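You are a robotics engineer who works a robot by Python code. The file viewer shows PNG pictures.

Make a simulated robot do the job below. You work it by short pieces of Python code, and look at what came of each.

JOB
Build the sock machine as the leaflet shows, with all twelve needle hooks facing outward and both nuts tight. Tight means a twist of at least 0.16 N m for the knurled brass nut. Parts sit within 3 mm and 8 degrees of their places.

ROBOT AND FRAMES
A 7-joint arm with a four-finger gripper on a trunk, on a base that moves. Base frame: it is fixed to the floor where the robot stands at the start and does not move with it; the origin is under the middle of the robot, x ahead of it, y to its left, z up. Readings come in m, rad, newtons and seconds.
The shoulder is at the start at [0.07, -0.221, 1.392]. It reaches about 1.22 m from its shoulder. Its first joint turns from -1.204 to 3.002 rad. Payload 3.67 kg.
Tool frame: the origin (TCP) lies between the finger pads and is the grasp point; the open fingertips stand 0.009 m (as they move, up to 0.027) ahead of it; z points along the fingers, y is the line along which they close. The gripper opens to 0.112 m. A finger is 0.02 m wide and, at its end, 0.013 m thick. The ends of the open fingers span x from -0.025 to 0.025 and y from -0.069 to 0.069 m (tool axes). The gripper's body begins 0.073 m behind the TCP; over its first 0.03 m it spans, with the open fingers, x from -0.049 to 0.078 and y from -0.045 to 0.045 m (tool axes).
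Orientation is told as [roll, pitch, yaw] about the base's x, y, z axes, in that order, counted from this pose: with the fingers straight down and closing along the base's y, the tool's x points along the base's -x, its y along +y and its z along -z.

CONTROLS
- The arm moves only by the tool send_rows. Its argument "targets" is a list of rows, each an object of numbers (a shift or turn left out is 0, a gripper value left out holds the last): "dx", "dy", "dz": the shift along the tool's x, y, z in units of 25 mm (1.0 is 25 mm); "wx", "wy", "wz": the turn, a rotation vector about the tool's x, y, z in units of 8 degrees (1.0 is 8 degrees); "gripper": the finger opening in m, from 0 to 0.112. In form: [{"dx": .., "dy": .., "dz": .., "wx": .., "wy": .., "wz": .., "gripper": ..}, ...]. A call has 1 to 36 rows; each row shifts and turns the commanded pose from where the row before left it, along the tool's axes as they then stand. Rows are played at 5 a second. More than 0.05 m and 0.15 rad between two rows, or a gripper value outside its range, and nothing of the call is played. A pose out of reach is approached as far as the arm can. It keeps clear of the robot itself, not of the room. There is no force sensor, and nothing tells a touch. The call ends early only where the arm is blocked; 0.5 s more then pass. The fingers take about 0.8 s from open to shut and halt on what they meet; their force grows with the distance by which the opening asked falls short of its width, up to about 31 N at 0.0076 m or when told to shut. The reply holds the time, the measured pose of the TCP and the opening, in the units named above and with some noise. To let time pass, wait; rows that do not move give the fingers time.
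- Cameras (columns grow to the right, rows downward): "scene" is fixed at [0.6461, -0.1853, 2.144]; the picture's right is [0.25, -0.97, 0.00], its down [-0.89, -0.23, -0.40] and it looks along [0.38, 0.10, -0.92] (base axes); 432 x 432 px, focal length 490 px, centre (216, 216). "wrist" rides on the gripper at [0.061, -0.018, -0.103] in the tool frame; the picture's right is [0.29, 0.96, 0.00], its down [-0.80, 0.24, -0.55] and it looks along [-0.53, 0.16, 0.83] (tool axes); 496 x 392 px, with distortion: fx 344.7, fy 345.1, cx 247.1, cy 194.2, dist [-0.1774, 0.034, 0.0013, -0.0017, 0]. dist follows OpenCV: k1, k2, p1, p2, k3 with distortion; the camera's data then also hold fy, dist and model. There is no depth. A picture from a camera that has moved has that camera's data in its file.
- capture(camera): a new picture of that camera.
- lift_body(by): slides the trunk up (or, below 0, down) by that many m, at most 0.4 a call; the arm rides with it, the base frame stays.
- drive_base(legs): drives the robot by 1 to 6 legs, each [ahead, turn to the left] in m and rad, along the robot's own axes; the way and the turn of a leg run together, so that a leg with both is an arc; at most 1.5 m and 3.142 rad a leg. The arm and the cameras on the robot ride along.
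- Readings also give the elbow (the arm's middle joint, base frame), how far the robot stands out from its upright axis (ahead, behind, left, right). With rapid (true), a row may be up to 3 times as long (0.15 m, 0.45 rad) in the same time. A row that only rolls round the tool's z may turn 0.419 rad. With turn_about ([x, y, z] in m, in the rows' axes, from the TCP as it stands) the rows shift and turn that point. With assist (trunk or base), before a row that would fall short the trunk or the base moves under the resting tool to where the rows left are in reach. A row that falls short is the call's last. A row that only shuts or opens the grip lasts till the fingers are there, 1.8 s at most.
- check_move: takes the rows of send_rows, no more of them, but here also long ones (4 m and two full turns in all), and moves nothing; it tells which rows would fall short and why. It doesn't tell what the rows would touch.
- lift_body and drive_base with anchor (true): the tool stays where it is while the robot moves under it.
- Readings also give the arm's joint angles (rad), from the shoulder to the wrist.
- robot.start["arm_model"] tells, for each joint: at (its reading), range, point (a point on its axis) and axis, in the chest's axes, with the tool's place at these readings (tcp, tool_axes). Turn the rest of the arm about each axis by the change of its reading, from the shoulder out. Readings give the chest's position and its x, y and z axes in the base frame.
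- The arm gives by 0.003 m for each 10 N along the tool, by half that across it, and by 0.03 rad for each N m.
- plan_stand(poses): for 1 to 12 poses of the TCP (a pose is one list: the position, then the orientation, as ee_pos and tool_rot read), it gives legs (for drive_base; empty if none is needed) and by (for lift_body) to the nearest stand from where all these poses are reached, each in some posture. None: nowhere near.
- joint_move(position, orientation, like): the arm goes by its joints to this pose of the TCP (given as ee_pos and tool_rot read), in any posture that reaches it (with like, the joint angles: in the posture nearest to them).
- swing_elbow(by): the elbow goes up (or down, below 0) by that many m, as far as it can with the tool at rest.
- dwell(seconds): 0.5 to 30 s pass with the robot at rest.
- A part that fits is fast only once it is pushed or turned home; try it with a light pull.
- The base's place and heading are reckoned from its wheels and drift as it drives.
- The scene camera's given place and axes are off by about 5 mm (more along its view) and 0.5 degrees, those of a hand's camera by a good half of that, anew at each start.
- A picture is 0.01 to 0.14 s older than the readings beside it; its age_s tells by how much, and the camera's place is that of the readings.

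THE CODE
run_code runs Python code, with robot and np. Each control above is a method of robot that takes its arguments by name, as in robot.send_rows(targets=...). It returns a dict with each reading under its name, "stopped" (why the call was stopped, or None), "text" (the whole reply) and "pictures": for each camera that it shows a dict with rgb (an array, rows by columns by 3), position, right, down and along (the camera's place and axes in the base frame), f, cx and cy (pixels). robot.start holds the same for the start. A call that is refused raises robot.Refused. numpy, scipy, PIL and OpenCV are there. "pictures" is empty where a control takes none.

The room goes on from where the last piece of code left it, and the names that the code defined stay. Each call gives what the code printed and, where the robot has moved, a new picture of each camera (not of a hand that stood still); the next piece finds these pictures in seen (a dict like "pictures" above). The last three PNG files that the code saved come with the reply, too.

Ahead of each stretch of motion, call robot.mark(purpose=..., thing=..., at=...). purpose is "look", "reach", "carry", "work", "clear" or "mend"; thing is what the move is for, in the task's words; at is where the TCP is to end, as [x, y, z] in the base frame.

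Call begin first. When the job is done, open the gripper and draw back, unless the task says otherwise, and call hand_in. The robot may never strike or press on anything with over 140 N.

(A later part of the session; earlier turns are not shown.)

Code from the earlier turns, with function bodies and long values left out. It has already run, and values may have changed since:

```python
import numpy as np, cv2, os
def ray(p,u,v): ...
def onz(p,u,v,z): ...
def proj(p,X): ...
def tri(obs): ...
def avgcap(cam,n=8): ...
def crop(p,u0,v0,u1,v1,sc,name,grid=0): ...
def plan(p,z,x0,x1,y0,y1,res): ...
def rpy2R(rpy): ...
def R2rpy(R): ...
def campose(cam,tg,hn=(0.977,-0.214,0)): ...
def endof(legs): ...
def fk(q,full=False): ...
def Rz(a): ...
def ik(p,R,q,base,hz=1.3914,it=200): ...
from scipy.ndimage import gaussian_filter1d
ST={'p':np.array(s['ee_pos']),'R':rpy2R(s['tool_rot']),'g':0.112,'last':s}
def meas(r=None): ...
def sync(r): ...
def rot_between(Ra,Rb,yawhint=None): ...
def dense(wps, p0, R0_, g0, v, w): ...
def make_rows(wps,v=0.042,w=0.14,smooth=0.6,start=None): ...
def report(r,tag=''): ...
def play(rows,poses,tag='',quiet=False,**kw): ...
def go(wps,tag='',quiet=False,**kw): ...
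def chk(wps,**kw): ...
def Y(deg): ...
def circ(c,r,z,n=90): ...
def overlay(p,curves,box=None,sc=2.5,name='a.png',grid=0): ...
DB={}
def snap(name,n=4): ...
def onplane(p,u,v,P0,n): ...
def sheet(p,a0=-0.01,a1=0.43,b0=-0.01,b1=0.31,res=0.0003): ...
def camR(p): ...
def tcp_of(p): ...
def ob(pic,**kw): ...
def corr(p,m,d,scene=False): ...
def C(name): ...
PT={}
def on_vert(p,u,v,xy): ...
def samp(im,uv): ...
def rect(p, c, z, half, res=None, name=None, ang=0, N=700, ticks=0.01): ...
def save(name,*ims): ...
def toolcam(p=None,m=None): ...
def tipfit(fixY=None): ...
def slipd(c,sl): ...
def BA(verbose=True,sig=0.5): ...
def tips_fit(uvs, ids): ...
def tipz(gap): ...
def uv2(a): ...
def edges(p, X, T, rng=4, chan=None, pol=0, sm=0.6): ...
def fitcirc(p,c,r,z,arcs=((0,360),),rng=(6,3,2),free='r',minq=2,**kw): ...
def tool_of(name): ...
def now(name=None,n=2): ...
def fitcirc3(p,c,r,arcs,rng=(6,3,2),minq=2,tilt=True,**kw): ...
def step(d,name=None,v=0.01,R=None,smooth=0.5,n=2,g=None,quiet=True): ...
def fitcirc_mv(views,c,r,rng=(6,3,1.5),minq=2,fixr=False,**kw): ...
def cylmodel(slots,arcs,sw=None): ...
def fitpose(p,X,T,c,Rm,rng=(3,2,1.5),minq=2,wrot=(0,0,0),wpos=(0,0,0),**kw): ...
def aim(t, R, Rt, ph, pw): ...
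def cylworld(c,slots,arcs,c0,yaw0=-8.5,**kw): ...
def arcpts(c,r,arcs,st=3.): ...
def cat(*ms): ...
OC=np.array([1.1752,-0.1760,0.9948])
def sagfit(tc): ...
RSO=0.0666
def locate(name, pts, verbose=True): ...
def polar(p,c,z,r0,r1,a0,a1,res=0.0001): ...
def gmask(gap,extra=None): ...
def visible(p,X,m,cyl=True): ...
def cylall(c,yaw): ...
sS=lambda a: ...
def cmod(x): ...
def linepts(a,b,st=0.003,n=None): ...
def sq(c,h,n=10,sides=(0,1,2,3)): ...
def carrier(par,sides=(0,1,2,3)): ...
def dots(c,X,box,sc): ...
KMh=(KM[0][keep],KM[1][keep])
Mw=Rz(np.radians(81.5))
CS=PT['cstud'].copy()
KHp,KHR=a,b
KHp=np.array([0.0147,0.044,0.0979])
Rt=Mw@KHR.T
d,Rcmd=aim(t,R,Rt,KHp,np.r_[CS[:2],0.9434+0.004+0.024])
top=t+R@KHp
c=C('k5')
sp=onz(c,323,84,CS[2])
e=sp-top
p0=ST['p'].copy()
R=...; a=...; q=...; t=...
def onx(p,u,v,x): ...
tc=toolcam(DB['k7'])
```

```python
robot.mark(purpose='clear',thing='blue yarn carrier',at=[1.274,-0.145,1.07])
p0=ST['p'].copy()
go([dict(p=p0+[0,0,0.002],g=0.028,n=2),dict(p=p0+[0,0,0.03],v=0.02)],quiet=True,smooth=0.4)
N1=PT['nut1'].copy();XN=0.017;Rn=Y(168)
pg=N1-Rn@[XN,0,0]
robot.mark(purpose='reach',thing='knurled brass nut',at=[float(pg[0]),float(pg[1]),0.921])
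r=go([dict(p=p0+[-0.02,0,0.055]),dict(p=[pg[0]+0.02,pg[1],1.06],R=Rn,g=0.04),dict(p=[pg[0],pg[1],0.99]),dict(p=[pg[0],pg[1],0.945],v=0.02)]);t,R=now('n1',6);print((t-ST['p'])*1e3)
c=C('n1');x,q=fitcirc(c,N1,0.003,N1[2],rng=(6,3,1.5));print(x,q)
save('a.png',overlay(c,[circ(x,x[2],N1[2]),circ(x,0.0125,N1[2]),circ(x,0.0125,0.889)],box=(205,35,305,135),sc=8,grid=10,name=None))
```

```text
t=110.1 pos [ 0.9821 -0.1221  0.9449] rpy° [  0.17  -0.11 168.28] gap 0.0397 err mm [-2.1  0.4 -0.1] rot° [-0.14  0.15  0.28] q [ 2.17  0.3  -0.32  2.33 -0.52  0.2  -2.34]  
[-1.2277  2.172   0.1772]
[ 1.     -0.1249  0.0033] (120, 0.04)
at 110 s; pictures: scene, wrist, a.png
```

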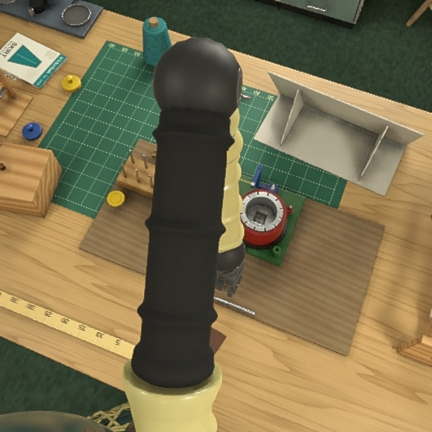

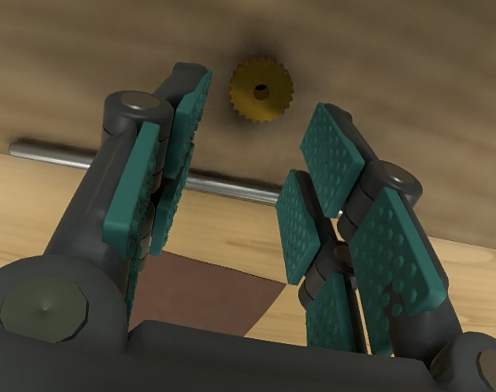

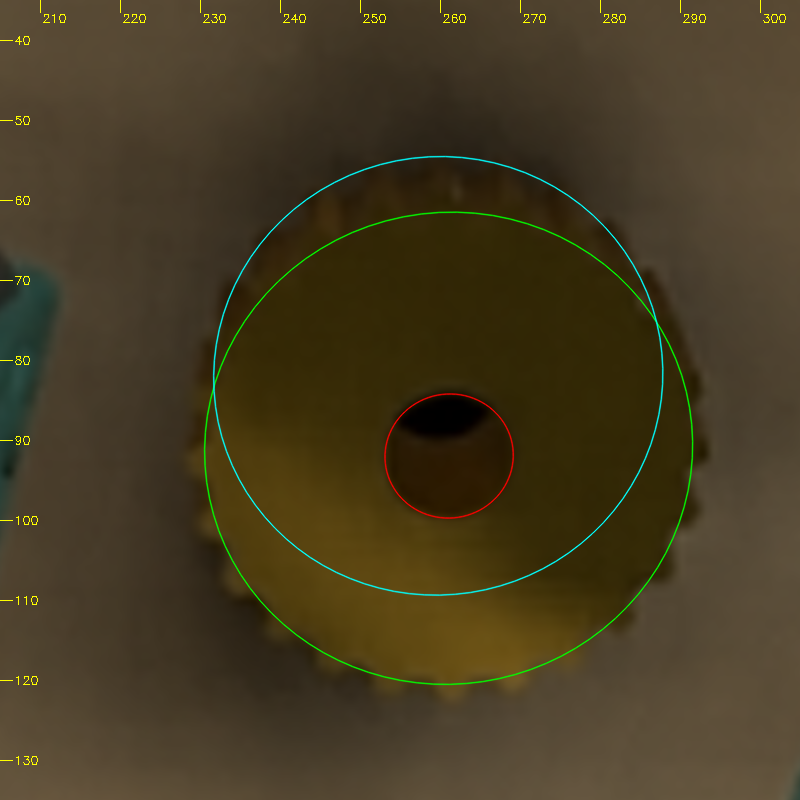

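```python
Nn=np.r_[x[:2],N1[2]];goal=Nn-R@[XN,0,0];goal[2]=N1[2]-0.0095+0.027
t,R=step(goal-t,'n2',v=0.012,g=0.036);print((goal-t)*1e3)
x,q=fitcirc(C('n2'),Nn,0.0033,N1[2],rng=(8,3,1.5),free='');print(x,q)
if abs(goal[2]-t[2])<0.003 and np.linalg.norm(x[:2]-Nn[:2])<0.003:
    r=go([dict(g=0.014,n=2),dict(n=1)],smooth=0);t,R=now('n3',6)
    tc=toolcam(DB['n3']);x,q=fitcirc(tc,[XN,0],0.0033,0.0175,rng=(6,3,1.5),free='r');print(x,q)
    save('a.png',overlay(tc,[circ(x,x[2],0.0175),circ(x,0.0125,0.0175),circ(x,0.0033,0.0315)],box=(200,55,320,165),sc=7,grid=10,name=None))
```

```text
[-1.7178  1.3521 -0.6111]
[ 1.0005 -0.1249  0.0033] (109, 0.13)
 t=112.6 pos [ 0.9857 -0.1244  0.9193] rpy° [  0.17  -0.23 168.39] gap 0.0268 err mm [ 1.1 -0.8 -0.9] rot° [-0.12  0.26  0.39] q [ 2.11  0.3  -0.31  2.3  -0.52  0.23 -2.34]  
[ 0.0156 -0.0001  0.0034] (92, 0.09)
at 113 s; pictures: scene, wrist, a.png
```

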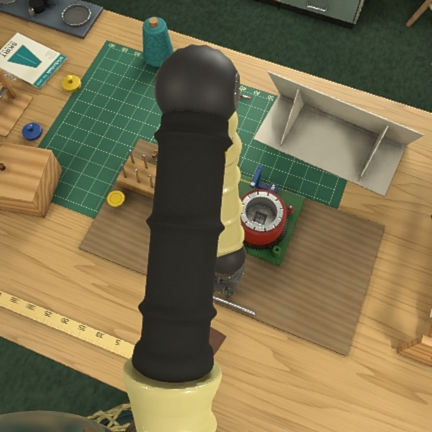

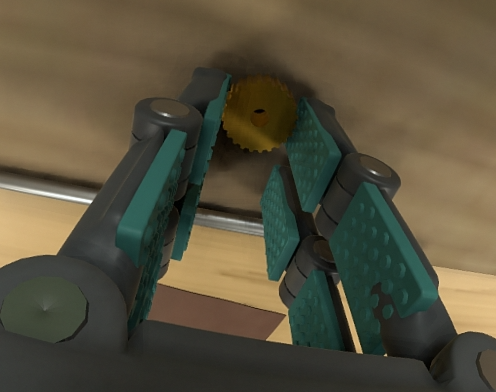

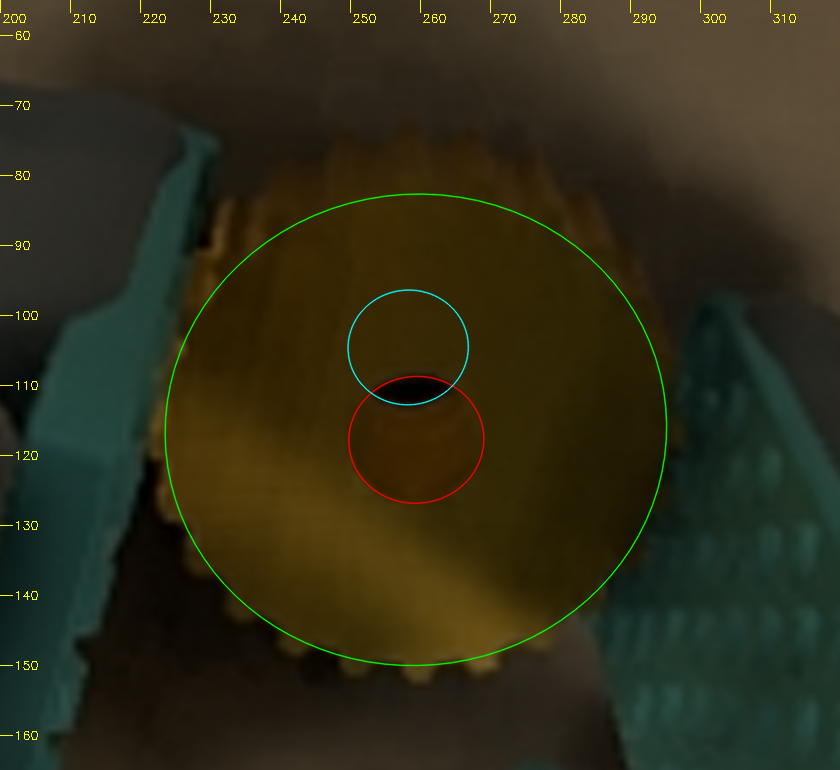

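```python
NH=np.array([0.0156,-0.0001,0.0170]);PS=PT['pstud'].copy();Rn=Y(175)
pp=PS+[0,0,0.014+0.055]-Rn@NH
robot.mark(purpose='carry',thing='knurled brass nut',at=[float(pp[0]),float(pp[1]),0.972])
p0=ST['p'].copy();OFF=np.array([-0.0002,0.0008,-0.0005])
r=go([dict(p=p0+[0,0,0.012],v=0.012),dict(p=p0+[0.02,0.01,0.11],v=0.035),dict(p=[1.10,-0.065,1.045],v=0.035),dict(p=pp-OFF+[0,0,0.008],R=Rn,v=0.03),dict(p=pp-OFF,v=0.008)]);t,R=now('n4',6);print((t-ST['p'])*1e3)
tc=toolcam(DB['n4']);print(fitcirc(tc,NH,0.0033,NH[2],rng=(4,1.5),free='r'))
save('a.png',overlay(C('n4'),[PS,circ(PS,0.026,0.9265),circ(OC,RSO,0.986)],box=(190,10,330,150),sc=6,grid=10,name=None))
```

```text
t=115.5 pos [ 1.1751 -0.0689  1.0286] rpy° [  0.06  -0.11 175.04] gap 0.0268 err mm [-0.5  1.1  0.2] rot° [-0.05  0.12  0.04] q [ 2.34  0.46 -0.16  1.96 -0.58 -0.35 -2.44]  
[-1.2786  1.1944 -0.2303]
(array([ 0.0158, -0.0002,  0.0033]), (115, 0.07))
at 116 s; pictures: scene, wrist, a.png
```

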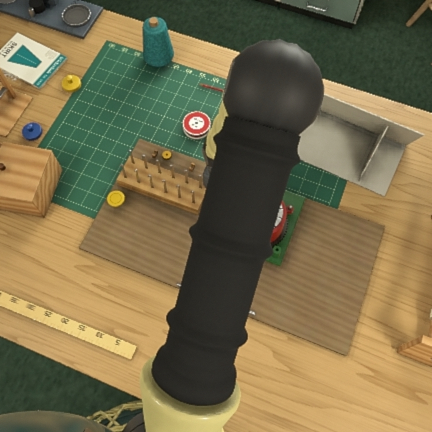

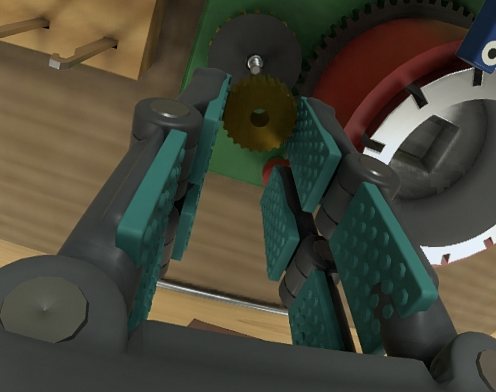

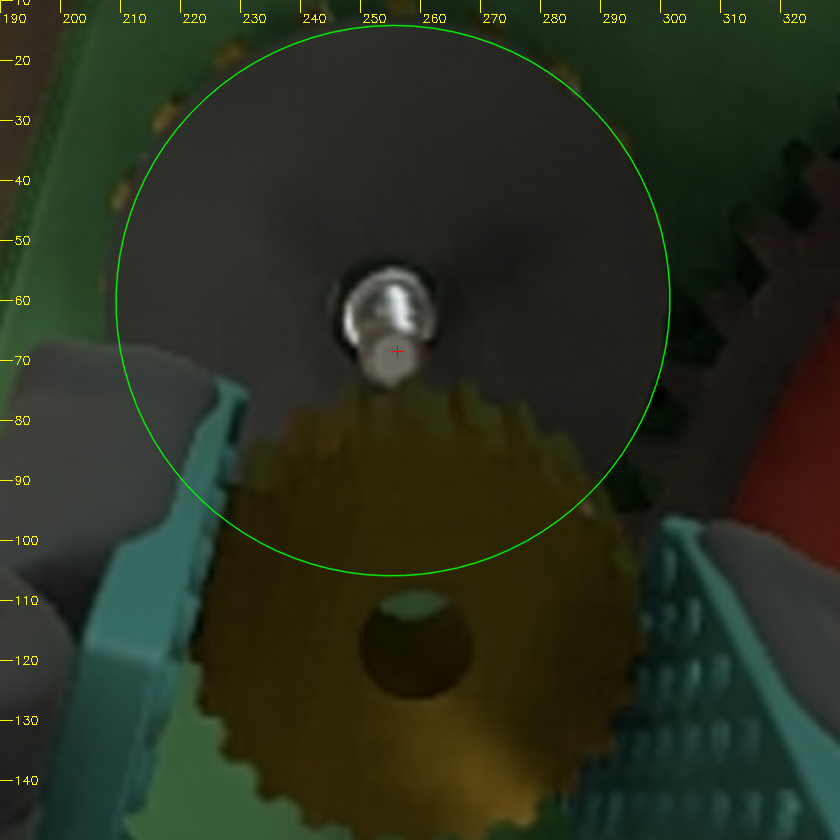

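```python
NH=np.array([0.0157,-0.00015,0.0171]);c=C('n4');sp=onz(c,255,69.7,PS[2])
xp,q=fitcirc(c,sp,0.0261,0.9265,arcs=((-90,95),),rng=(3,1.5),free='');print(sp,xp,q);xh,q=fitcirc(c,sp,0.0054,0.9265,arcs=((-90,95),),rng=(3,1.5),free='',pol=1);print(xh,q)
PINOFF=xp[:2]-sp[:2];print(PINOFF*1e3)
d=sp+[0,0,0.014+0.0025]-(t+R@NH);print(d)
t,R=step(d,'n5',v=0.014,n=6);print((t-ST['p'])*1e3)
c=C('n5');xp,q=fitcirc(c,PS,0.0261,0.9265,arcs=((-60,65),),rng=(4,1.5),free='');print(xp,q)
nb=t+R@(NH+[0,0,0.014]);sp=np.r_[xp[:2]-PINOFF,PS[2]];print('nut bottom - stud',(nb-sp)*1e3)
save('a.png',overlay(c,[circ(sp,0.0022,sp[2]),circ(xp,0.0261,0.9265),circ(nb,0.0033,nb[2])],box=(190,20,330,160),sc=6,grid=10,name=None),crop(DB['n5'],243,100,275,135,16,None,10))
```

```text
[ 1.1902 -0.0699  0.9419] [ 1.1914 -0.0699  0.0261] (59, 0.27)
[ 1.1898 -0.0712  0.0054] (38, 0.1)
[1.2409 0.0826]
[ 0.0002  0.0001 -0.0527]
[ 0.8846  1.0738 -1.9215]
[ 1.1928 -0.0701  0.0261] (32, 0.18)
nut bottom - stud [0.7617 0.0772 0.8263]
at 117 s; pictures: scene, wrist, a.png
```

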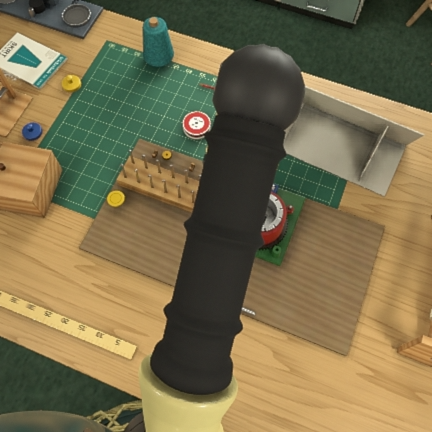

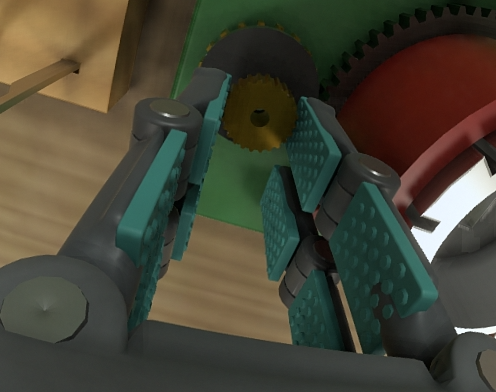

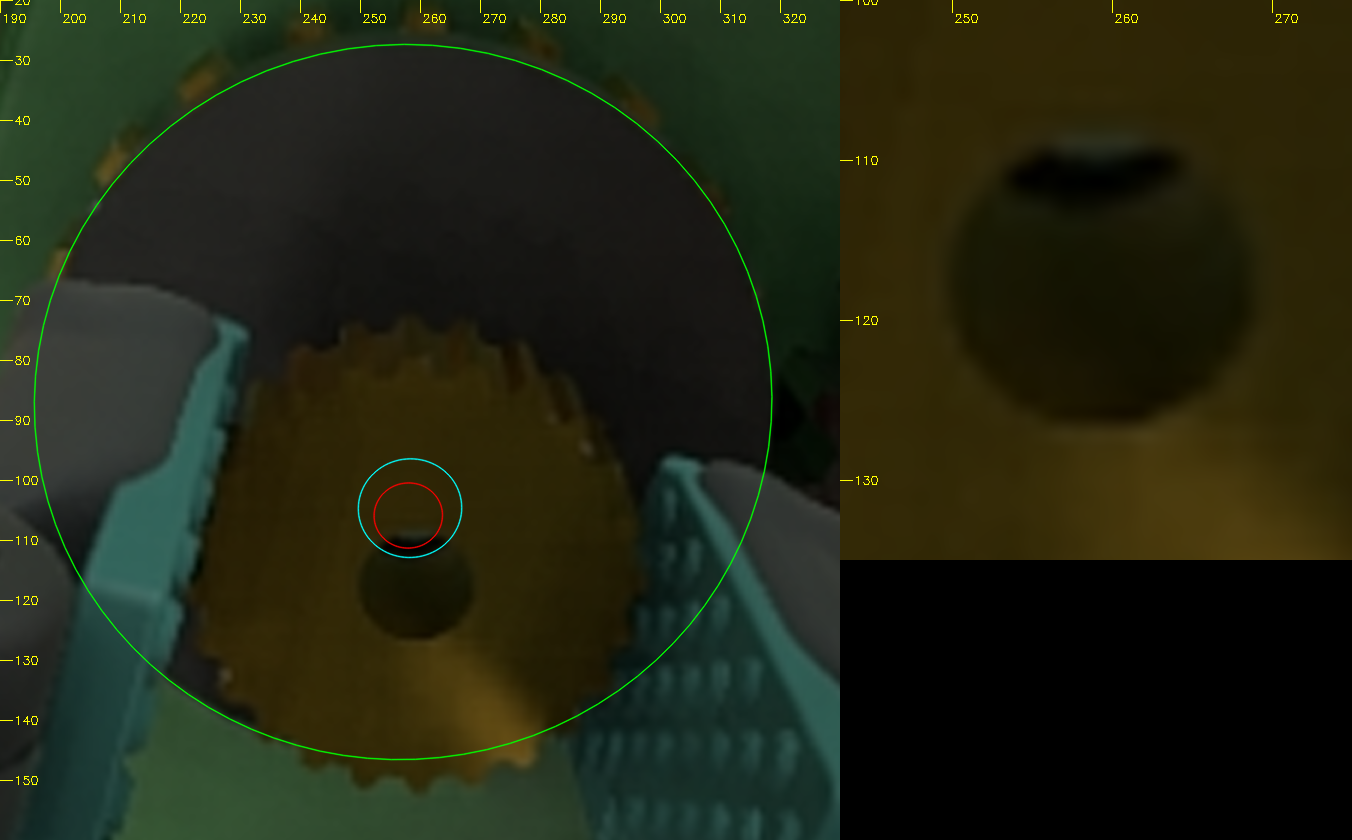

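```python
def zfuse(t): return (t[2]+meas()[0][2])/2
p0=ST['p'].copy();e=np.array([-0.0005,-0.0002,0])
r=go([dict(p=p0+e,n=1),dict(p=p0+e+[0,0,-0.0055],v=0.003)],smooth=0.3);t,R=now('n6',6);print((t-ST['p'])*1e3,'nut bottom z',zfuse(t)-0.0311)
def pin_depth(nm,arcs=((-60,65),)):
    c=C(nm);tt,RR=tool_of(nm);x,q=fitcirc(c,PS,0.0261,0.9265,arcs=arcs,rng=(4,1.5),free='');return x,q
tc=toolcam(DB['n6']);print(fitcirc(tc,NH,0.0033,NH[2],rng=(4,1.5),free='r'))
save('a.png',crop(DB['n6'],190,20,330,160,5,None,10),crop(DB['n6'],243,100,275,135,16,None,10))
```

```text
t=118.1 pos [ 1.1743 -0.0687  0.9699] rpy° [  0.06  -0.11 175.04] gap 0.0268 err mm [-1.   1.4 -0.3] rot° [-0.05  0.12  0.04] q [ 2.22  0.45 -0.14  1.92 -0.57 -0.28 -2.45]  
[0.4166 1.7935 0.2779] nut bottom z 0.9390927072460172
(array([ 0.0158, -0.0002,  0.0033]), (118, 0.06))
at 118 s; pictures: scene, wrist, a.png
```

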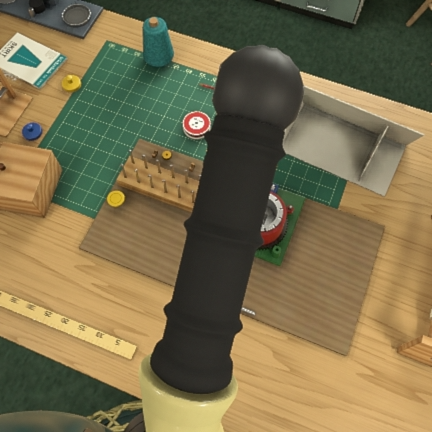

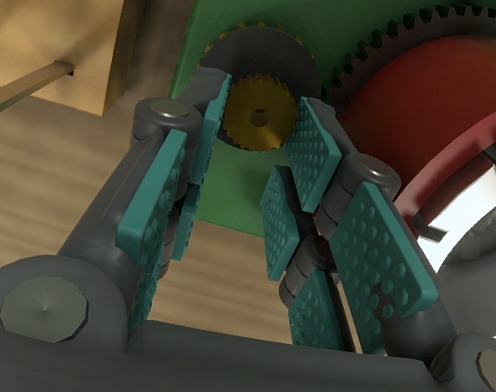

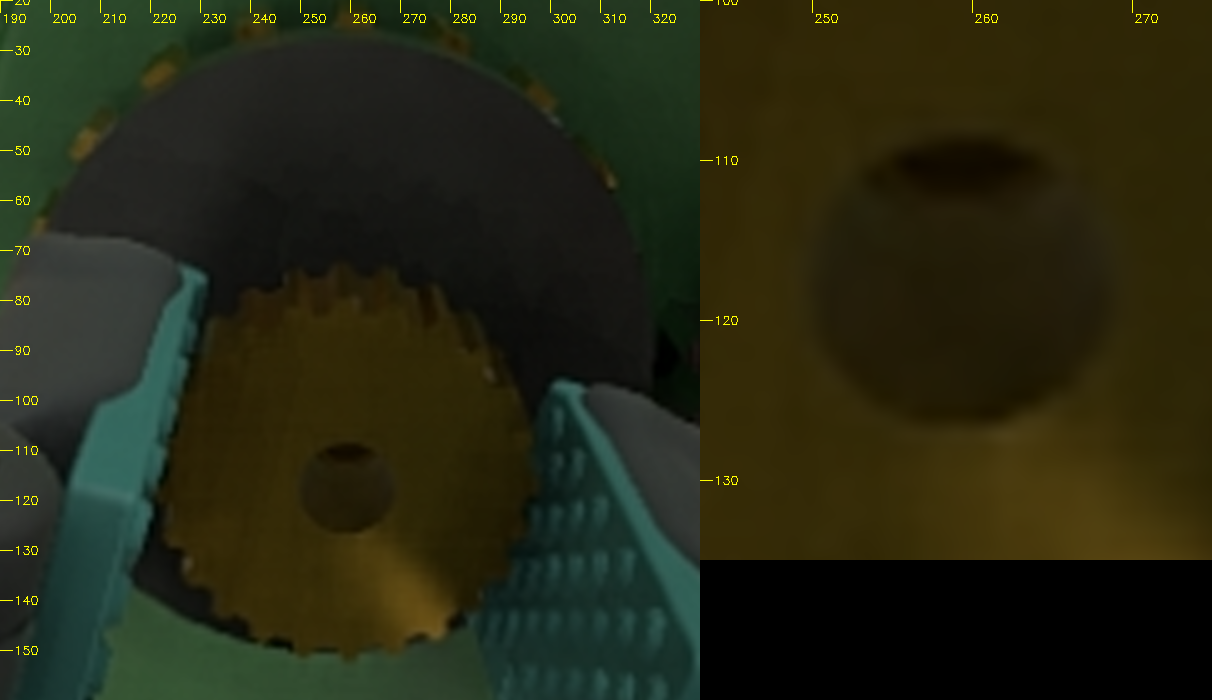

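```python
t,R=step([0,0,-0.004],'n7',v=0.003,n=6,smooth=0.3,quiet=False);print((t-ST['p'])*1e3,'nut bottom z',zfuse(t)-0.0311)
tc=toolcam(DB['n7']);print(fitcirc(tc,NH,0.0033,NH[2],rng=(4,1.5),free='r'))
def klt(a,b,z,box,gap):
    # camera shift between two pictures from texture on the plane z, turn taken from the fit
    A=cv2.cvtColor(DB[a]['rgb'],cv2.COLOR_RGB2GRAY);B=cv2.cvtColor(DB[b]['rgb'],cv2.COLOR_RGB2GRAY)
    m=np.zeros_like(A);m[box[1]:box[3],box[0]:box[2]]=255
    p=cv2.goodFeaturesToTrack(A,40,0.05,6,mask=m);q,st,_=cv2.calcOpticalFlowPyrLK(A,B,p,None,winSize=(13,13),maxLevel=1)
    return np.median((q-p)[st[:,0]>0,0],0)
for a,b in (('n5','n6'),('n6','n7')): print(a,b,klt(a,b,0,(50,50,100,100),0),klt(a,b,0,(330,10,420,70),0),klt(a,b,0,(410,200,496,280),0))
save('a.png',crop(DB['n7'],190,20,330,160,5,None,10),crop(DB['n7'],243,100,275,135,16,None,10))
```

```text
t=119.0 pos [ 1.1759 -0.0685  0.9656] rpy° [  0.06  -0.11 175.04] gap 0.0268 err mm [ 0.6  1.6 -0.6] rot° [-0.05  0.12  0.04] q [ 2.21  0.45 -0.14  1.92 -0.57 -0.27 -2.45]  
[0.6066 2.2848 0.9367] nut bottom z 0.9352720920745131
(array([ 0.0158, -0.0002,  0.0033]), (120, 0.06))
n5 n6 [-5.9712  1.9575] [3.8722 1.0133] [ 6.1907 10.2551]
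n6 n7 [-4.7711  1.8106] [3.0418 0.8312] [5.6879 8.5961]
at 119 s; pictures: scene, wrist, a.png
```

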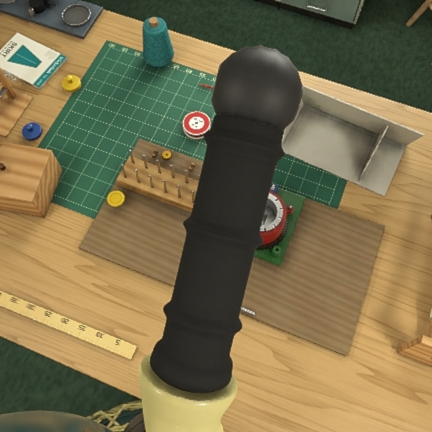

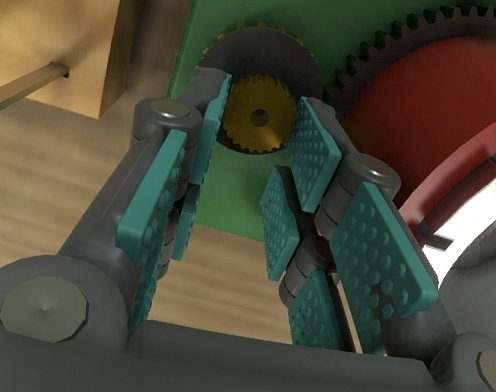

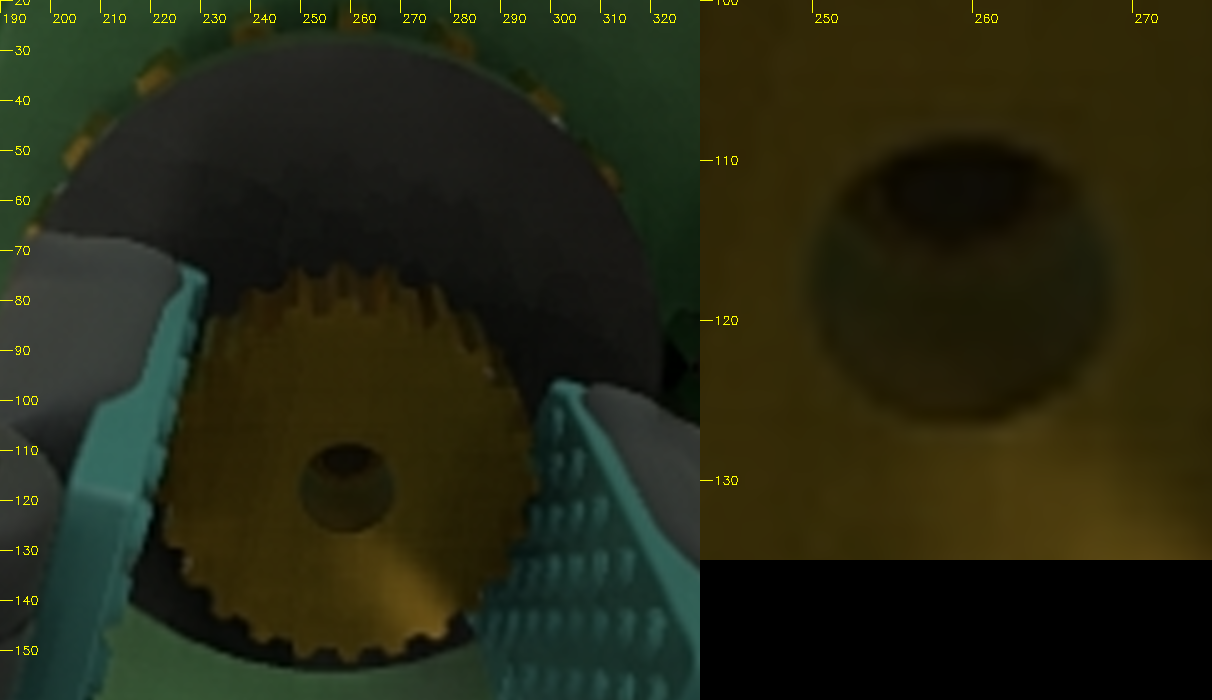

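```python
prev='n7'
for i,nm in enumerate(('n8','n9')):
    t,R=step([0,0,-0.004],nm,v=0.003,n=6,smooth=0.3);k=klt(prev,nm,0,(45,50,95,100),0)
    print((t-ST['p'])*1e3,(meas()[0]-ST['p'])*1e3,'nut bottom z',zfuse(t)-0.0311,k,klt(prev,nm,0,(410,200,496,280),0));prev=nm
    if abs(k[0])<4.0: break
tc=toolcam(DB[nm]);print(fitcirc(tc,NH,0.0033,NH[2],rng=(4,1.5),free='r'))
save('a.png',crop(DB[nm],190,20,330,170,4,None,10),crop(DB[nm],243,100,275,135,16,None,10))
```

```text
[0.7702 1.6107 1.1433] [-1.5987  0.4736  0.2925] nut bottom z 0.9318253892065648 [-3.5724  2.6733] [4.3801 8.4254]
(array([ 0.016 , -0.0002,  0.0033]), (114, 0.08))
at 120 s; pictures: scene, wrist, a.png
```

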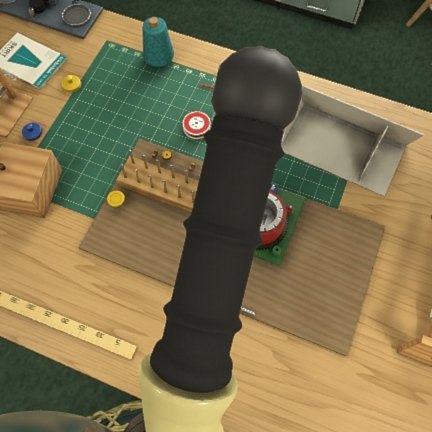

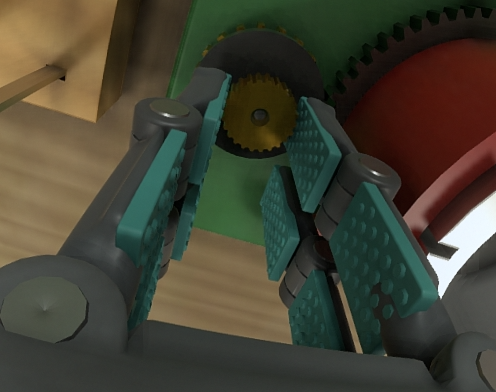

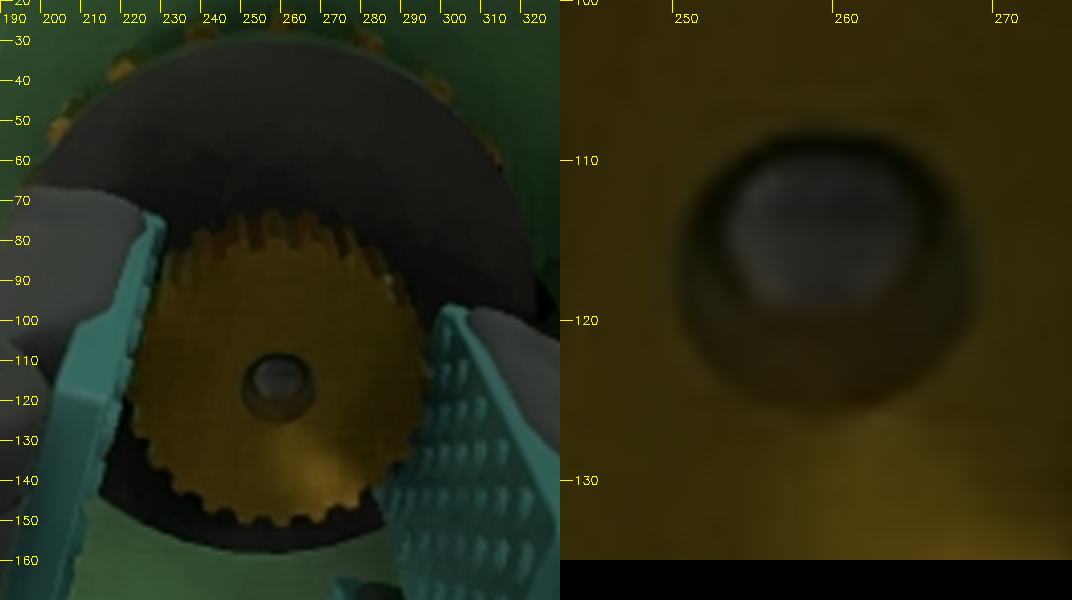

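```python
def stud_in_nut(nm,c0=None):
    tc=toolcam(DB[nm]);xh,q=fitcirc(tc,NH if c0 is None else c0,0.0033,NH[2],rng=(3,1.5),free='')
    best=None
    for dz in np.arange(-0.003,0.006,0.00025):
        X,T=arcpts([xh[0],xh[1],NH[2]+dz],0.0022,((0,360),),10);uv=proj(tc,X);g=tc['rgb'].astype(float).mean(2)
        Xi,_=arcpts([xh[0],xh[1],NH[2]+dz],0.0017,((0,360),),10);Xo,_=arcpts([xh[0],xh[1],NH[2]+dz],0.0027,((0,360),),10)
        sc=(samp(g,proj(tc,Xi))-samp(g,proj(tc,Xo))).mean()
        if best is None or sc>best[0]: best=(sc,dz)
    return xh[:2],round(best[1]*1e3,2),round(best[0],1)
print(stud_in_nut('n8'))
t,R=step([0,0,-0.0025],'n9',v=0.003,n=6,smooth=0.3)
print((t-ST['p'])*1e3,(meas()[0]-ST['p'])*1e3,klt('n8','n9',0,(45,50,95,100),0),klt('n8','n9',0,(410,200,496,280),0),stud_in_nut('n9'))
```

```text
(array([ 0.016 , -0.0002]), np.float64(1.25), np.float64(12.1))
[-0.2929  1.9009  1.9687] [-1.7987  0.5736  2.6925] [0.0486 0.2292] [ 0.6577 -0.476 ] (array([ 0.016 , -0.0002]), np.float64(1.25), np.float64(12.3))
at 120 s; pictures: scene, wrist
```

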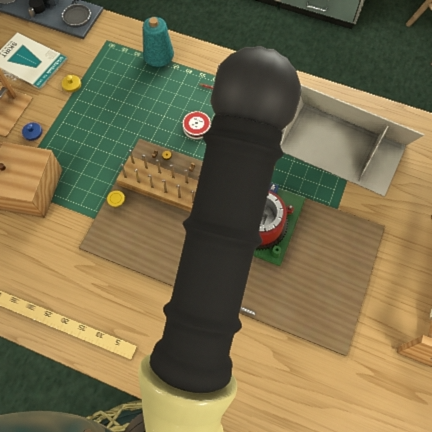

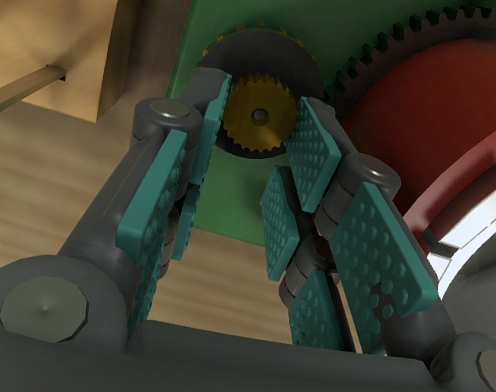

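```python
def yaw_of(R): return np.degrees(np.arctan2(-R[1,0],-R[0,0]))
def turn_wps(deg,ph,dz=0,start=None,w=0.14,g=None,dxy=(0,0)):
    p,R_=start or (ST['p'],ST['R']);ax=p+R_@ph;n=max(1,int(np.ceil(abs(deg)/8)));W=[]
    for i in range(1,n+1):
        Rn_=Rz(np.radians(deg*i/n))@R_;wp=dict(p=ax+np.r_[dxy,dz]*i/n-Rn_@ph,R=Rn_,w=w)
        if g is not None: wp['g']=g
        W.append(wp)
    return W
NHc=np.array([0.016,-0.0002,0.0])
robot.mark(purpose='work',thing='knurled brass nut on the pinion',at=[1.206,-0.074,0.961])
chk(turn_wps(-190,NHc))
def ribs(nm,cen=None):
    tc=toolcam(DB[nm]);cen=NHc if cen is None else cen;a=np.radians(np.r_[np.arange(120,215,0.5)]);g=tc['rgb'].astype(float)
    P=np.c_[cen[0]+0.0129*np.cos(a),cen[1]+0.0129*np.sin(a),np.full(len(a),NH[2])];v=samp(g,proj(tc,P));v=v[:,0]-v[:,2];v=v-gaussian_filter1d(v,15)
    z=(v*np.exp(1j*24*a)).mean();return round(np.degrees(np.angle(z))/24,2),round(abs(z),1)
print(ribs('n8'),ribs('n9'))
r=go(turn_wps(-70,NHc,dz=0.0003),smooth=0.5);t,R=now('n10',6)
print((t-ST['p'])*1e3,np.degrees(rot_between(ST['R'],R)),'nut bottom z',zfuse(t)-0.0311,stud_in_nut('n10'),ribs('n10'))
save('a.png',crop(DB['n10'],190,20,330,170,4,None,10),crop(DB['n10'],243,100,275,135,16,None,10))
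```

```text
27 rows: every row is in reach
(np.float64(-3.95), np.float64(8.5)) (np.float64(-4.06), np.float64(8.5))
 t=122.8 pos [ 1.1859 -0.056   0.9625] rpy° [ -0.11   0.52 105.48] gap 0.0268 err mm [-1.  -0.1  2.5] rot° [-0.47 -0.25  0.48] q [ 2.17  0.31 -0.22  1.88  0.01 -0.25 -1.72]  
[0.6699 1.1694 2.8432] [-0.3156 -0.2641  0.3299] nut bottom z 0.9315753508528047 (array([ 0.0161, -0.0002]), np.float64(2.0), np.float64(61.1)) (np.float64(-4.59), np.float64(12.8))
at 123 s; pictures: scene, wrist, a.png
```

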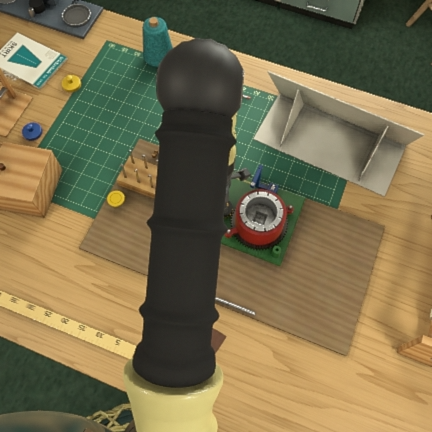

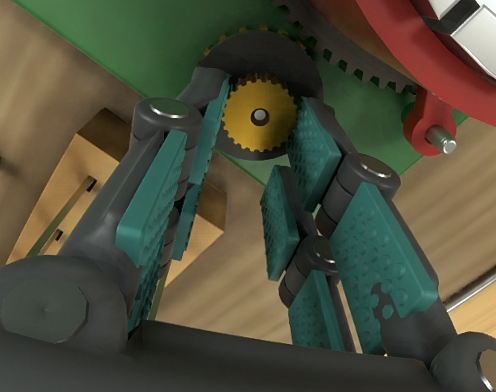

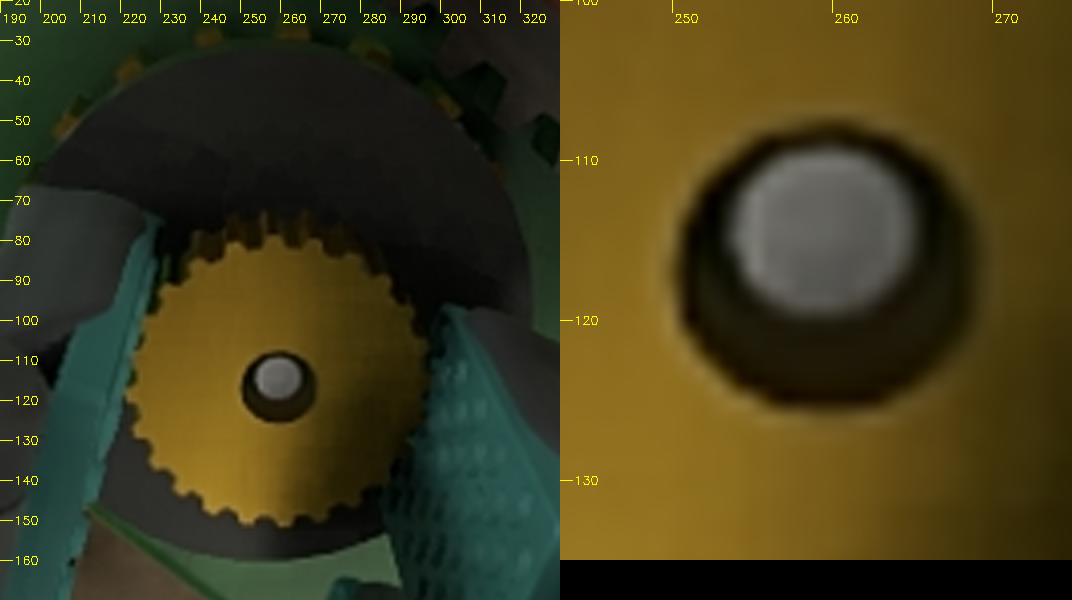

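```python
def pin_rel(nm):
    tc=toolcam(DB[nm]);x,q=fitcirc(tc,[0.016,0],0.0261,0.036,arcs=((-62,40),(150,185)),rng=(4,2,1.5),free='z');return (x*1e3).round(2),q
print(pin_rel('n8'),pin_rel('n9'),pin_rel('n10'))
r=go(turn_wps(-120,NHc,dz=0.0003),smooth=0.5);t,R=now('n11',6)
print((t-ST['p'])*1e3,np.degrees(rot_between(ST['R'],R)),'nut bottom z',zfuse(t)-0.0311,stud_in_nut('n11'),ribs('n11'),pin_rel('n11'))
save('a.png',crop(DB['n11'],190,20,330,170,4,None,10),crop(DB['n11'],243,100,275,135,16,None,10))
```

```text
(array([16.46, -0.77, 34.86]), (39, 0.12)) (array([16.73, -1.15, 33.96]), (28, 0.17)) (array([17.18, -0.86, 31.7 ]), (31, 0.16))
 t=126.5 pos [ 1.206  -0.0747  0.9616] rpy° [ -0.11   0.11 -14.73] gap 0.0268 err mm [-0.8  0.5  1.3] rot° [-0.08  0.14  0.28] q [ 2.07  0.09 -0.44  1.84  0.93 -0.43 -0.42]  
[ 0.7951 -0.5993  0.1812] [-0.0687  0.0084  0.2784] nut bottom z 0.929944333809063 (array([ 0.0161, -0.0002]), np.float64(1.75), np.float64(100.6)) (np.float64(-5.43), np.float64(16.5)) (array([16.93, -0.18, 31.85]), (38, 0.16))
at 126 s; pictures: scene, wrist, a.png
```

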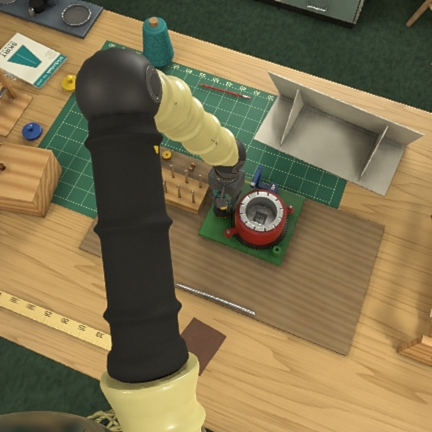

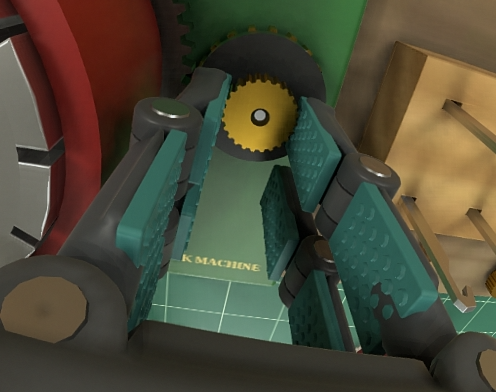

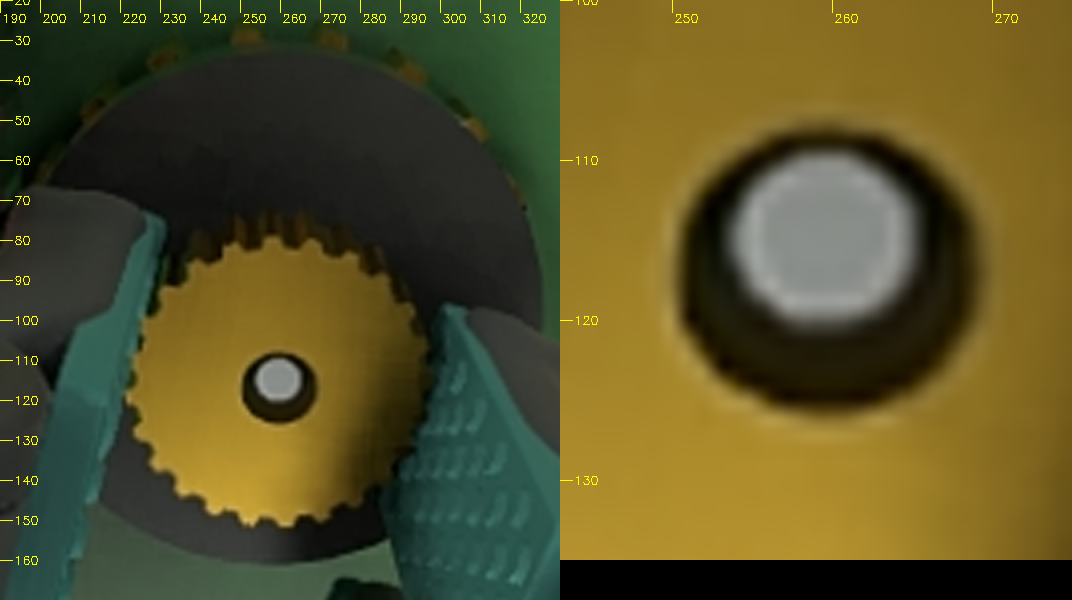

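```python
def stud_depth(nm):
    tc=toolcam(DB[nm]);xh,q=fitcirc(tc,NHc,0.0033,NH[2],rng=(4,2,1.5),free='',pol=-1 if False else 0,chan=(1,0,-1))
    best=None;g=tc['rgb'].astype(float)[...,2]
    for dz in np.arange(-0.004,0.006,0.0002):
        Xi,_=arcpts([xh[0],xh[1],NH[2]+dz],0.0017,((0,360),),10);Xo,_=arcpts([xh[0],xh[1],NH[2]+dz],0.0027,((0,360),),10)
        sc=(samp(g,proj(tc,Xi))-samp(g,proj(tc,Xo))).mean()
        if best is None or sc>best[0]: best=(sc,dz)
    xs,q2=fitcirc(tc,xh,0.0022,NH[2]+best[1],rng=(1.5,1.5),free='r',chan=(0,0,1))
    o,d=ray(tc,*proj(tc,[xs[0],xs[1],NH[2]+best[1]])[0]);tt=((xh[:2]-o[:2])@d[:2])/(d[:2]@d[:2])
    return (xh[:2]*1e3).round(2),round((o[2]+tt*d[2]-NH[2])*1e3,2),round(xs[2]*1e3,2)
for nm in ('n9','n10','n11'): print(nm,stud_depth(nm))
def regrip(deg,ph,lift=0.013,zadj=0.0,gopen=0.031,gshut=0.0215,dxy=(0,0)):
    p0,R0_=ST['p'].copy(),ST['R'].copy()
    W=[dict(p=p0+[0,0,0.0015],g=gopen,n=2),dict(p=p0+[0,0,lift+0.002],v=0.008)]
    T_=turn_wps(deg,ph,start=(p0+[0,0,lift+0.002],R0_),dxy=dxy);W+=T_
    pe=T_[-1]['p']+[0,0,-lift-0.002+zadj]
    W+=[dict(p=pe,v=0.006)]
    go(W,smooth=0.4,quiet=True)
NUTZ=ST['p'][2]
regrip(194,NHc,zadj=0.0005);t,R=now('n12',4);report(ST['last']);print((t-ST['p'])*1e3)
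tc=toolcam(DB['n12']);print(fitcirc(tc,NHc,0.0033,NH[2],rng=(8,4,1.5),free='r',chan=(1,0,-1)))
```

```text
n9 (array([16.01, -0.17]), np.float64(2.57), np.float64(1.89))
n10 (array([16.08, -0.18]), np.float64(2.41), np.float64(1.94))
n11 (array([16.02, -0.17]), np.float64(2.14), np.float64(1.96))
 t=133.1 pos [ 1.1749 -0.0714  0.9592] rpy° [  0.     0.   178.93] gap 0.0303 err mm [-0.4 -0.2 -1.6] rot° [ 0.   -0.   -0.07] q [ 2.2   0.46 -0.14  1.91 -0.59 -0.26 -2.5 ]  
[ 0.9772  1.3928 -1.7724]
(array([0.015 , 0.0002, 0.0034]), (120, 0.07))
at 133 s; pictures: scene, wrist
```

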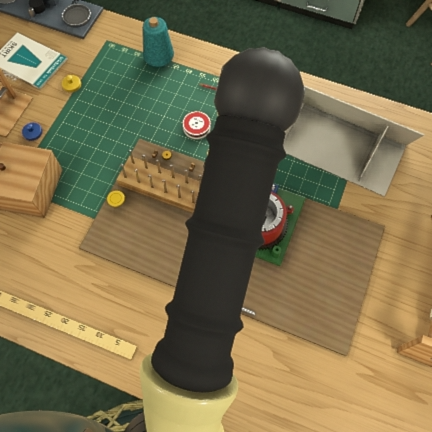

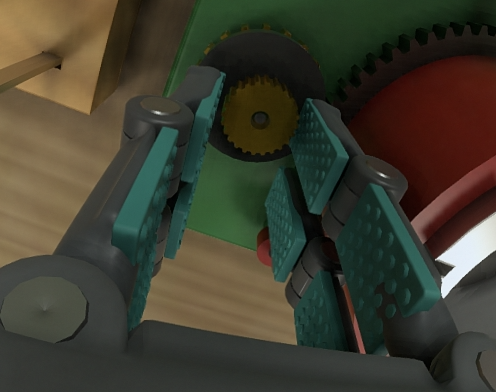

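```python
def nut_state(nm,z0=None):
    tc=toolcam(DB[nm]);t,R=tool_of(nm)
    x,q=fitcirc(tc,NHc,0.0033,NH[2],rng=(6,3,1.5),free='r',chan=(1,0,-1))
    uv=proj(tc,[x[0],x[1],NH[2]])[0];o,d=ray(tc,*uv);P=o+d*(NHc[0]-o[0])/d[0]
    g=tc['rgb'].astype(float);a=np.radians(np.arange(120,215,0.5))
    best=None
    for zz in np.arange(0.012,0.021,0.0005):
        Q=o+d*(zz-o[2])/d[2];X=np.c_[Q[0]+0.0129*np.cos(a),Q[1]+0.0129*np.sin(a),np.full(len(a),zz)];v=samp(g,proj(tc,X));v=v[:,0]-v[:,2];v=v-gaussian_filter1d(v,15);z=(v*np.exp(1j*24*a)).mean()
        if best is None or abs(z)>best[0]: best=(abs(z),np.degrees(np.angle(z))/24,Q)
    lag=(np.degrees(rot_between(DB[nm]['cmd'][1],R))[2]+np.degrees(rot_between(DB[nm]['cmd'][1],DB[nm]['meas'][1]))[2])/2
    print(nm,'yaw %.1f'%yaw_of(DB[nm]['cmd'][1]),'lag° %.2f'%lag,'rib %.2f (%.0f)'%(best[1],best[0]),'ctr',(best[2]*1e3).round(1),'stud',stud_depth(nm)[1],'gap',DB[nm]['gap'],'err',((t+DB[nm]['meas'][0])/2*1e3-DB[nm]['cmd'][0]*1e3).round(1))
    return lag,best[1]
nut_state('n11');nut_state('n12')
go([dict(g=0.0215,n=1.5),dict(n=1)],smooth=0,quiet=True);now('n13',4);l0,rb0=nut_state('n13')
for i in range(2):
    go(turn_wps(-97,NHc,dz=-0.0002),smooth=0.5,quiet=True);now('n14_%d'%i,4);l,rb=nut_state('n14_%d'%i)
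    if l>0.65: break
```

```text
n11 yaw -15.0 lag° 0.28 rib -5.30 (16) ctr [16.2 -0.3 16.5] stud 2.14 gap 0.0268 err [ 0.  -0.   0.7]
n12 yaw 179.0 lag° -0.08 rib -6.49 (8) ctr [15.7 -0.1 15. ] stud 2.17 gap 0.0303 err [ 0.3  0.6 -1.7]
n13 yaw 179.0 lag° -0.12 rib -6.11 (8) ctr [16.5 -0.  15. ] stud 2.12 gap 0.0268 err [-0.9  1.5 -1.4]
n14_0 yaw 82.0 lag° 0.09 rib -5.71 (10) ctr [16.7 -0.1 14.5] stud 1.93 gap 0.0268 err [ 0.   0.8 -1.7]
n14_1 yaw -15.0 lag° -0.17 rib -4.85 (18) ctr [16.7 -0.2 14. ] stud 1.66 gap 0.0265 err [ 0.1  0.3 -3.1]
at 141 s; pictures: scene, wrist
```

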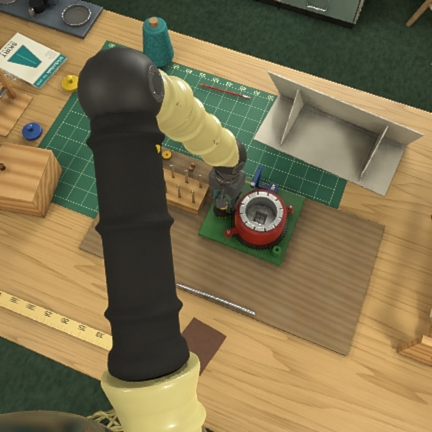

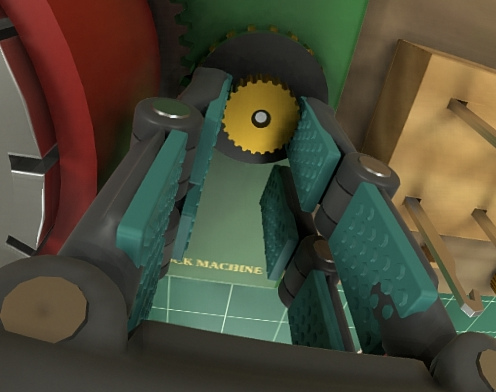

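```python
def pin_rel(nm,z0=0.030):
    tc=toolcam(DB[nm]);x,q=fitcirc(tc,[0.0165,0],0.0261,z0,arcs=((-62,40),(150,185)),rng=(4,2,1.5),free='z');return (x*1e3).round(2),q
print(pin_rel('n14_1'),pin_rel('n14_0'))
def stroke(tag,deg=194,zadj=0.0,nseg=2,lim=0.6,ph=None,dxy=(0,0),lift=0.013):
    ph=NHc if ph is None else ph
    regrip(deg,ph,zadj=zadj,dxy=dxy,lift=lift);now(tag+'o',3);nut_state(tag+'o')
    go([dict(g=0.0215,n=1.5),dict(n=1)],smooth=0,quiet=True);now(tag+'c',3);l0,_=nut_state(tag+'c')
    for i in range(nseg):
        go(turn_wps(-deg/nseg,ph,dz=-0.0004/nseg),smooth=0.5,quiet=True);now(tag+'_%d'%i,4);l,rb=nut_state(tag+'_%d'%i)
        if l-l0>lim: return True
    return False
print(stroke('n15',zadj=0.0015));print(pin_rel('n15_1' if 'n15_1' in DB else 'n15_0'))
```

```text
(array([17.52, -0.28, 28.69]), (40, 0.19)) (array([17.52, -1.67, 28.94]), (37, 0.29))
n15o yaw 179.0 lag° -0.20 rib -6.10 (8) ctr [16.2  0.1 18. ] stud 1.57 gap 0.0298 err [ 0.   1.9 -0.9]
n15c yaw 179.0 lag° -0.21 rib -7.39 (8) ctr [16.4 -0.1 18. ] stud 1.6 gap 0.0252 err [-0.2  1.7 -0.9]
n15_0 yaw 82.0 lag° -0.21 rib -7.22 (9) ctr [16.5 -0.1 17.5] stud 1.53 gap 0.0252 err [-0.8  1.4  0. ]
n15_1 yaw -15.0 lag° -0.35 rib 7.39 (15) ctr [16.6 -0.2 17.5] stud 1.11 gap 0.0253 err [-0.7  0.5 -0.2]
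False
(array([16.43,  0.12, 40.72]), (29, 0.13))
at 156 s; pictures: scene, wrist
```

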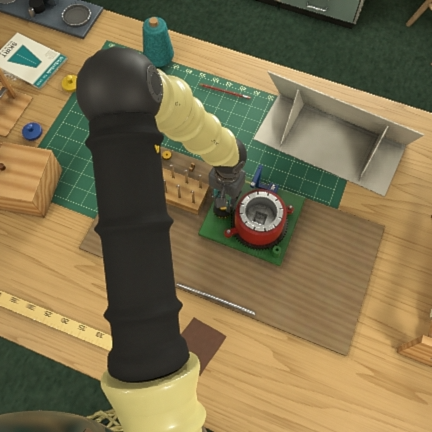

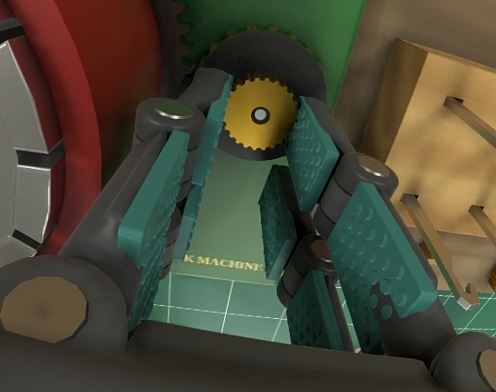

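```python
print(stroke('n16',zadj=0.0,nseg=3,lim=0.5))
```

```text
n16o yaw 179.0 lag° -0.27 rib 6.28 (7) ctr [15.5 -0.2 18.5] stud 1.17 gap 0.0304 err [0.1 0.7 0.2]
n16c yaw 179.0 lag° -0.34 rib 6.58 (8) ctr [15.7 -0.  19. ] stud 1.15 gap 0.0267 err [-0.1  0.8  0.8]
n16_0 yaw 114.3 lag° -0.05 rib 7.41 (15) ctr [15.5 -0.2 18. ] stud 0.95 gap 0.0251 err [-0.9 -0.2  0.2]
n16_1 yaw 49.7 lag° -0.41 rib -7.44 (9) ctr [15.5 -0.2 18. ] stud 0.79 gap 0.0251 err [-1.6 -0.6 -0. ]
n16_2 yaw -15.0 lag° -0.19 rib 7.41 (15) ctr [15.6 -0.2 18. ] stud 0.62 gap 0.0251 err [-1.3  0.5  1. ]
False
at 171 s; pictures: scene, wrist
```

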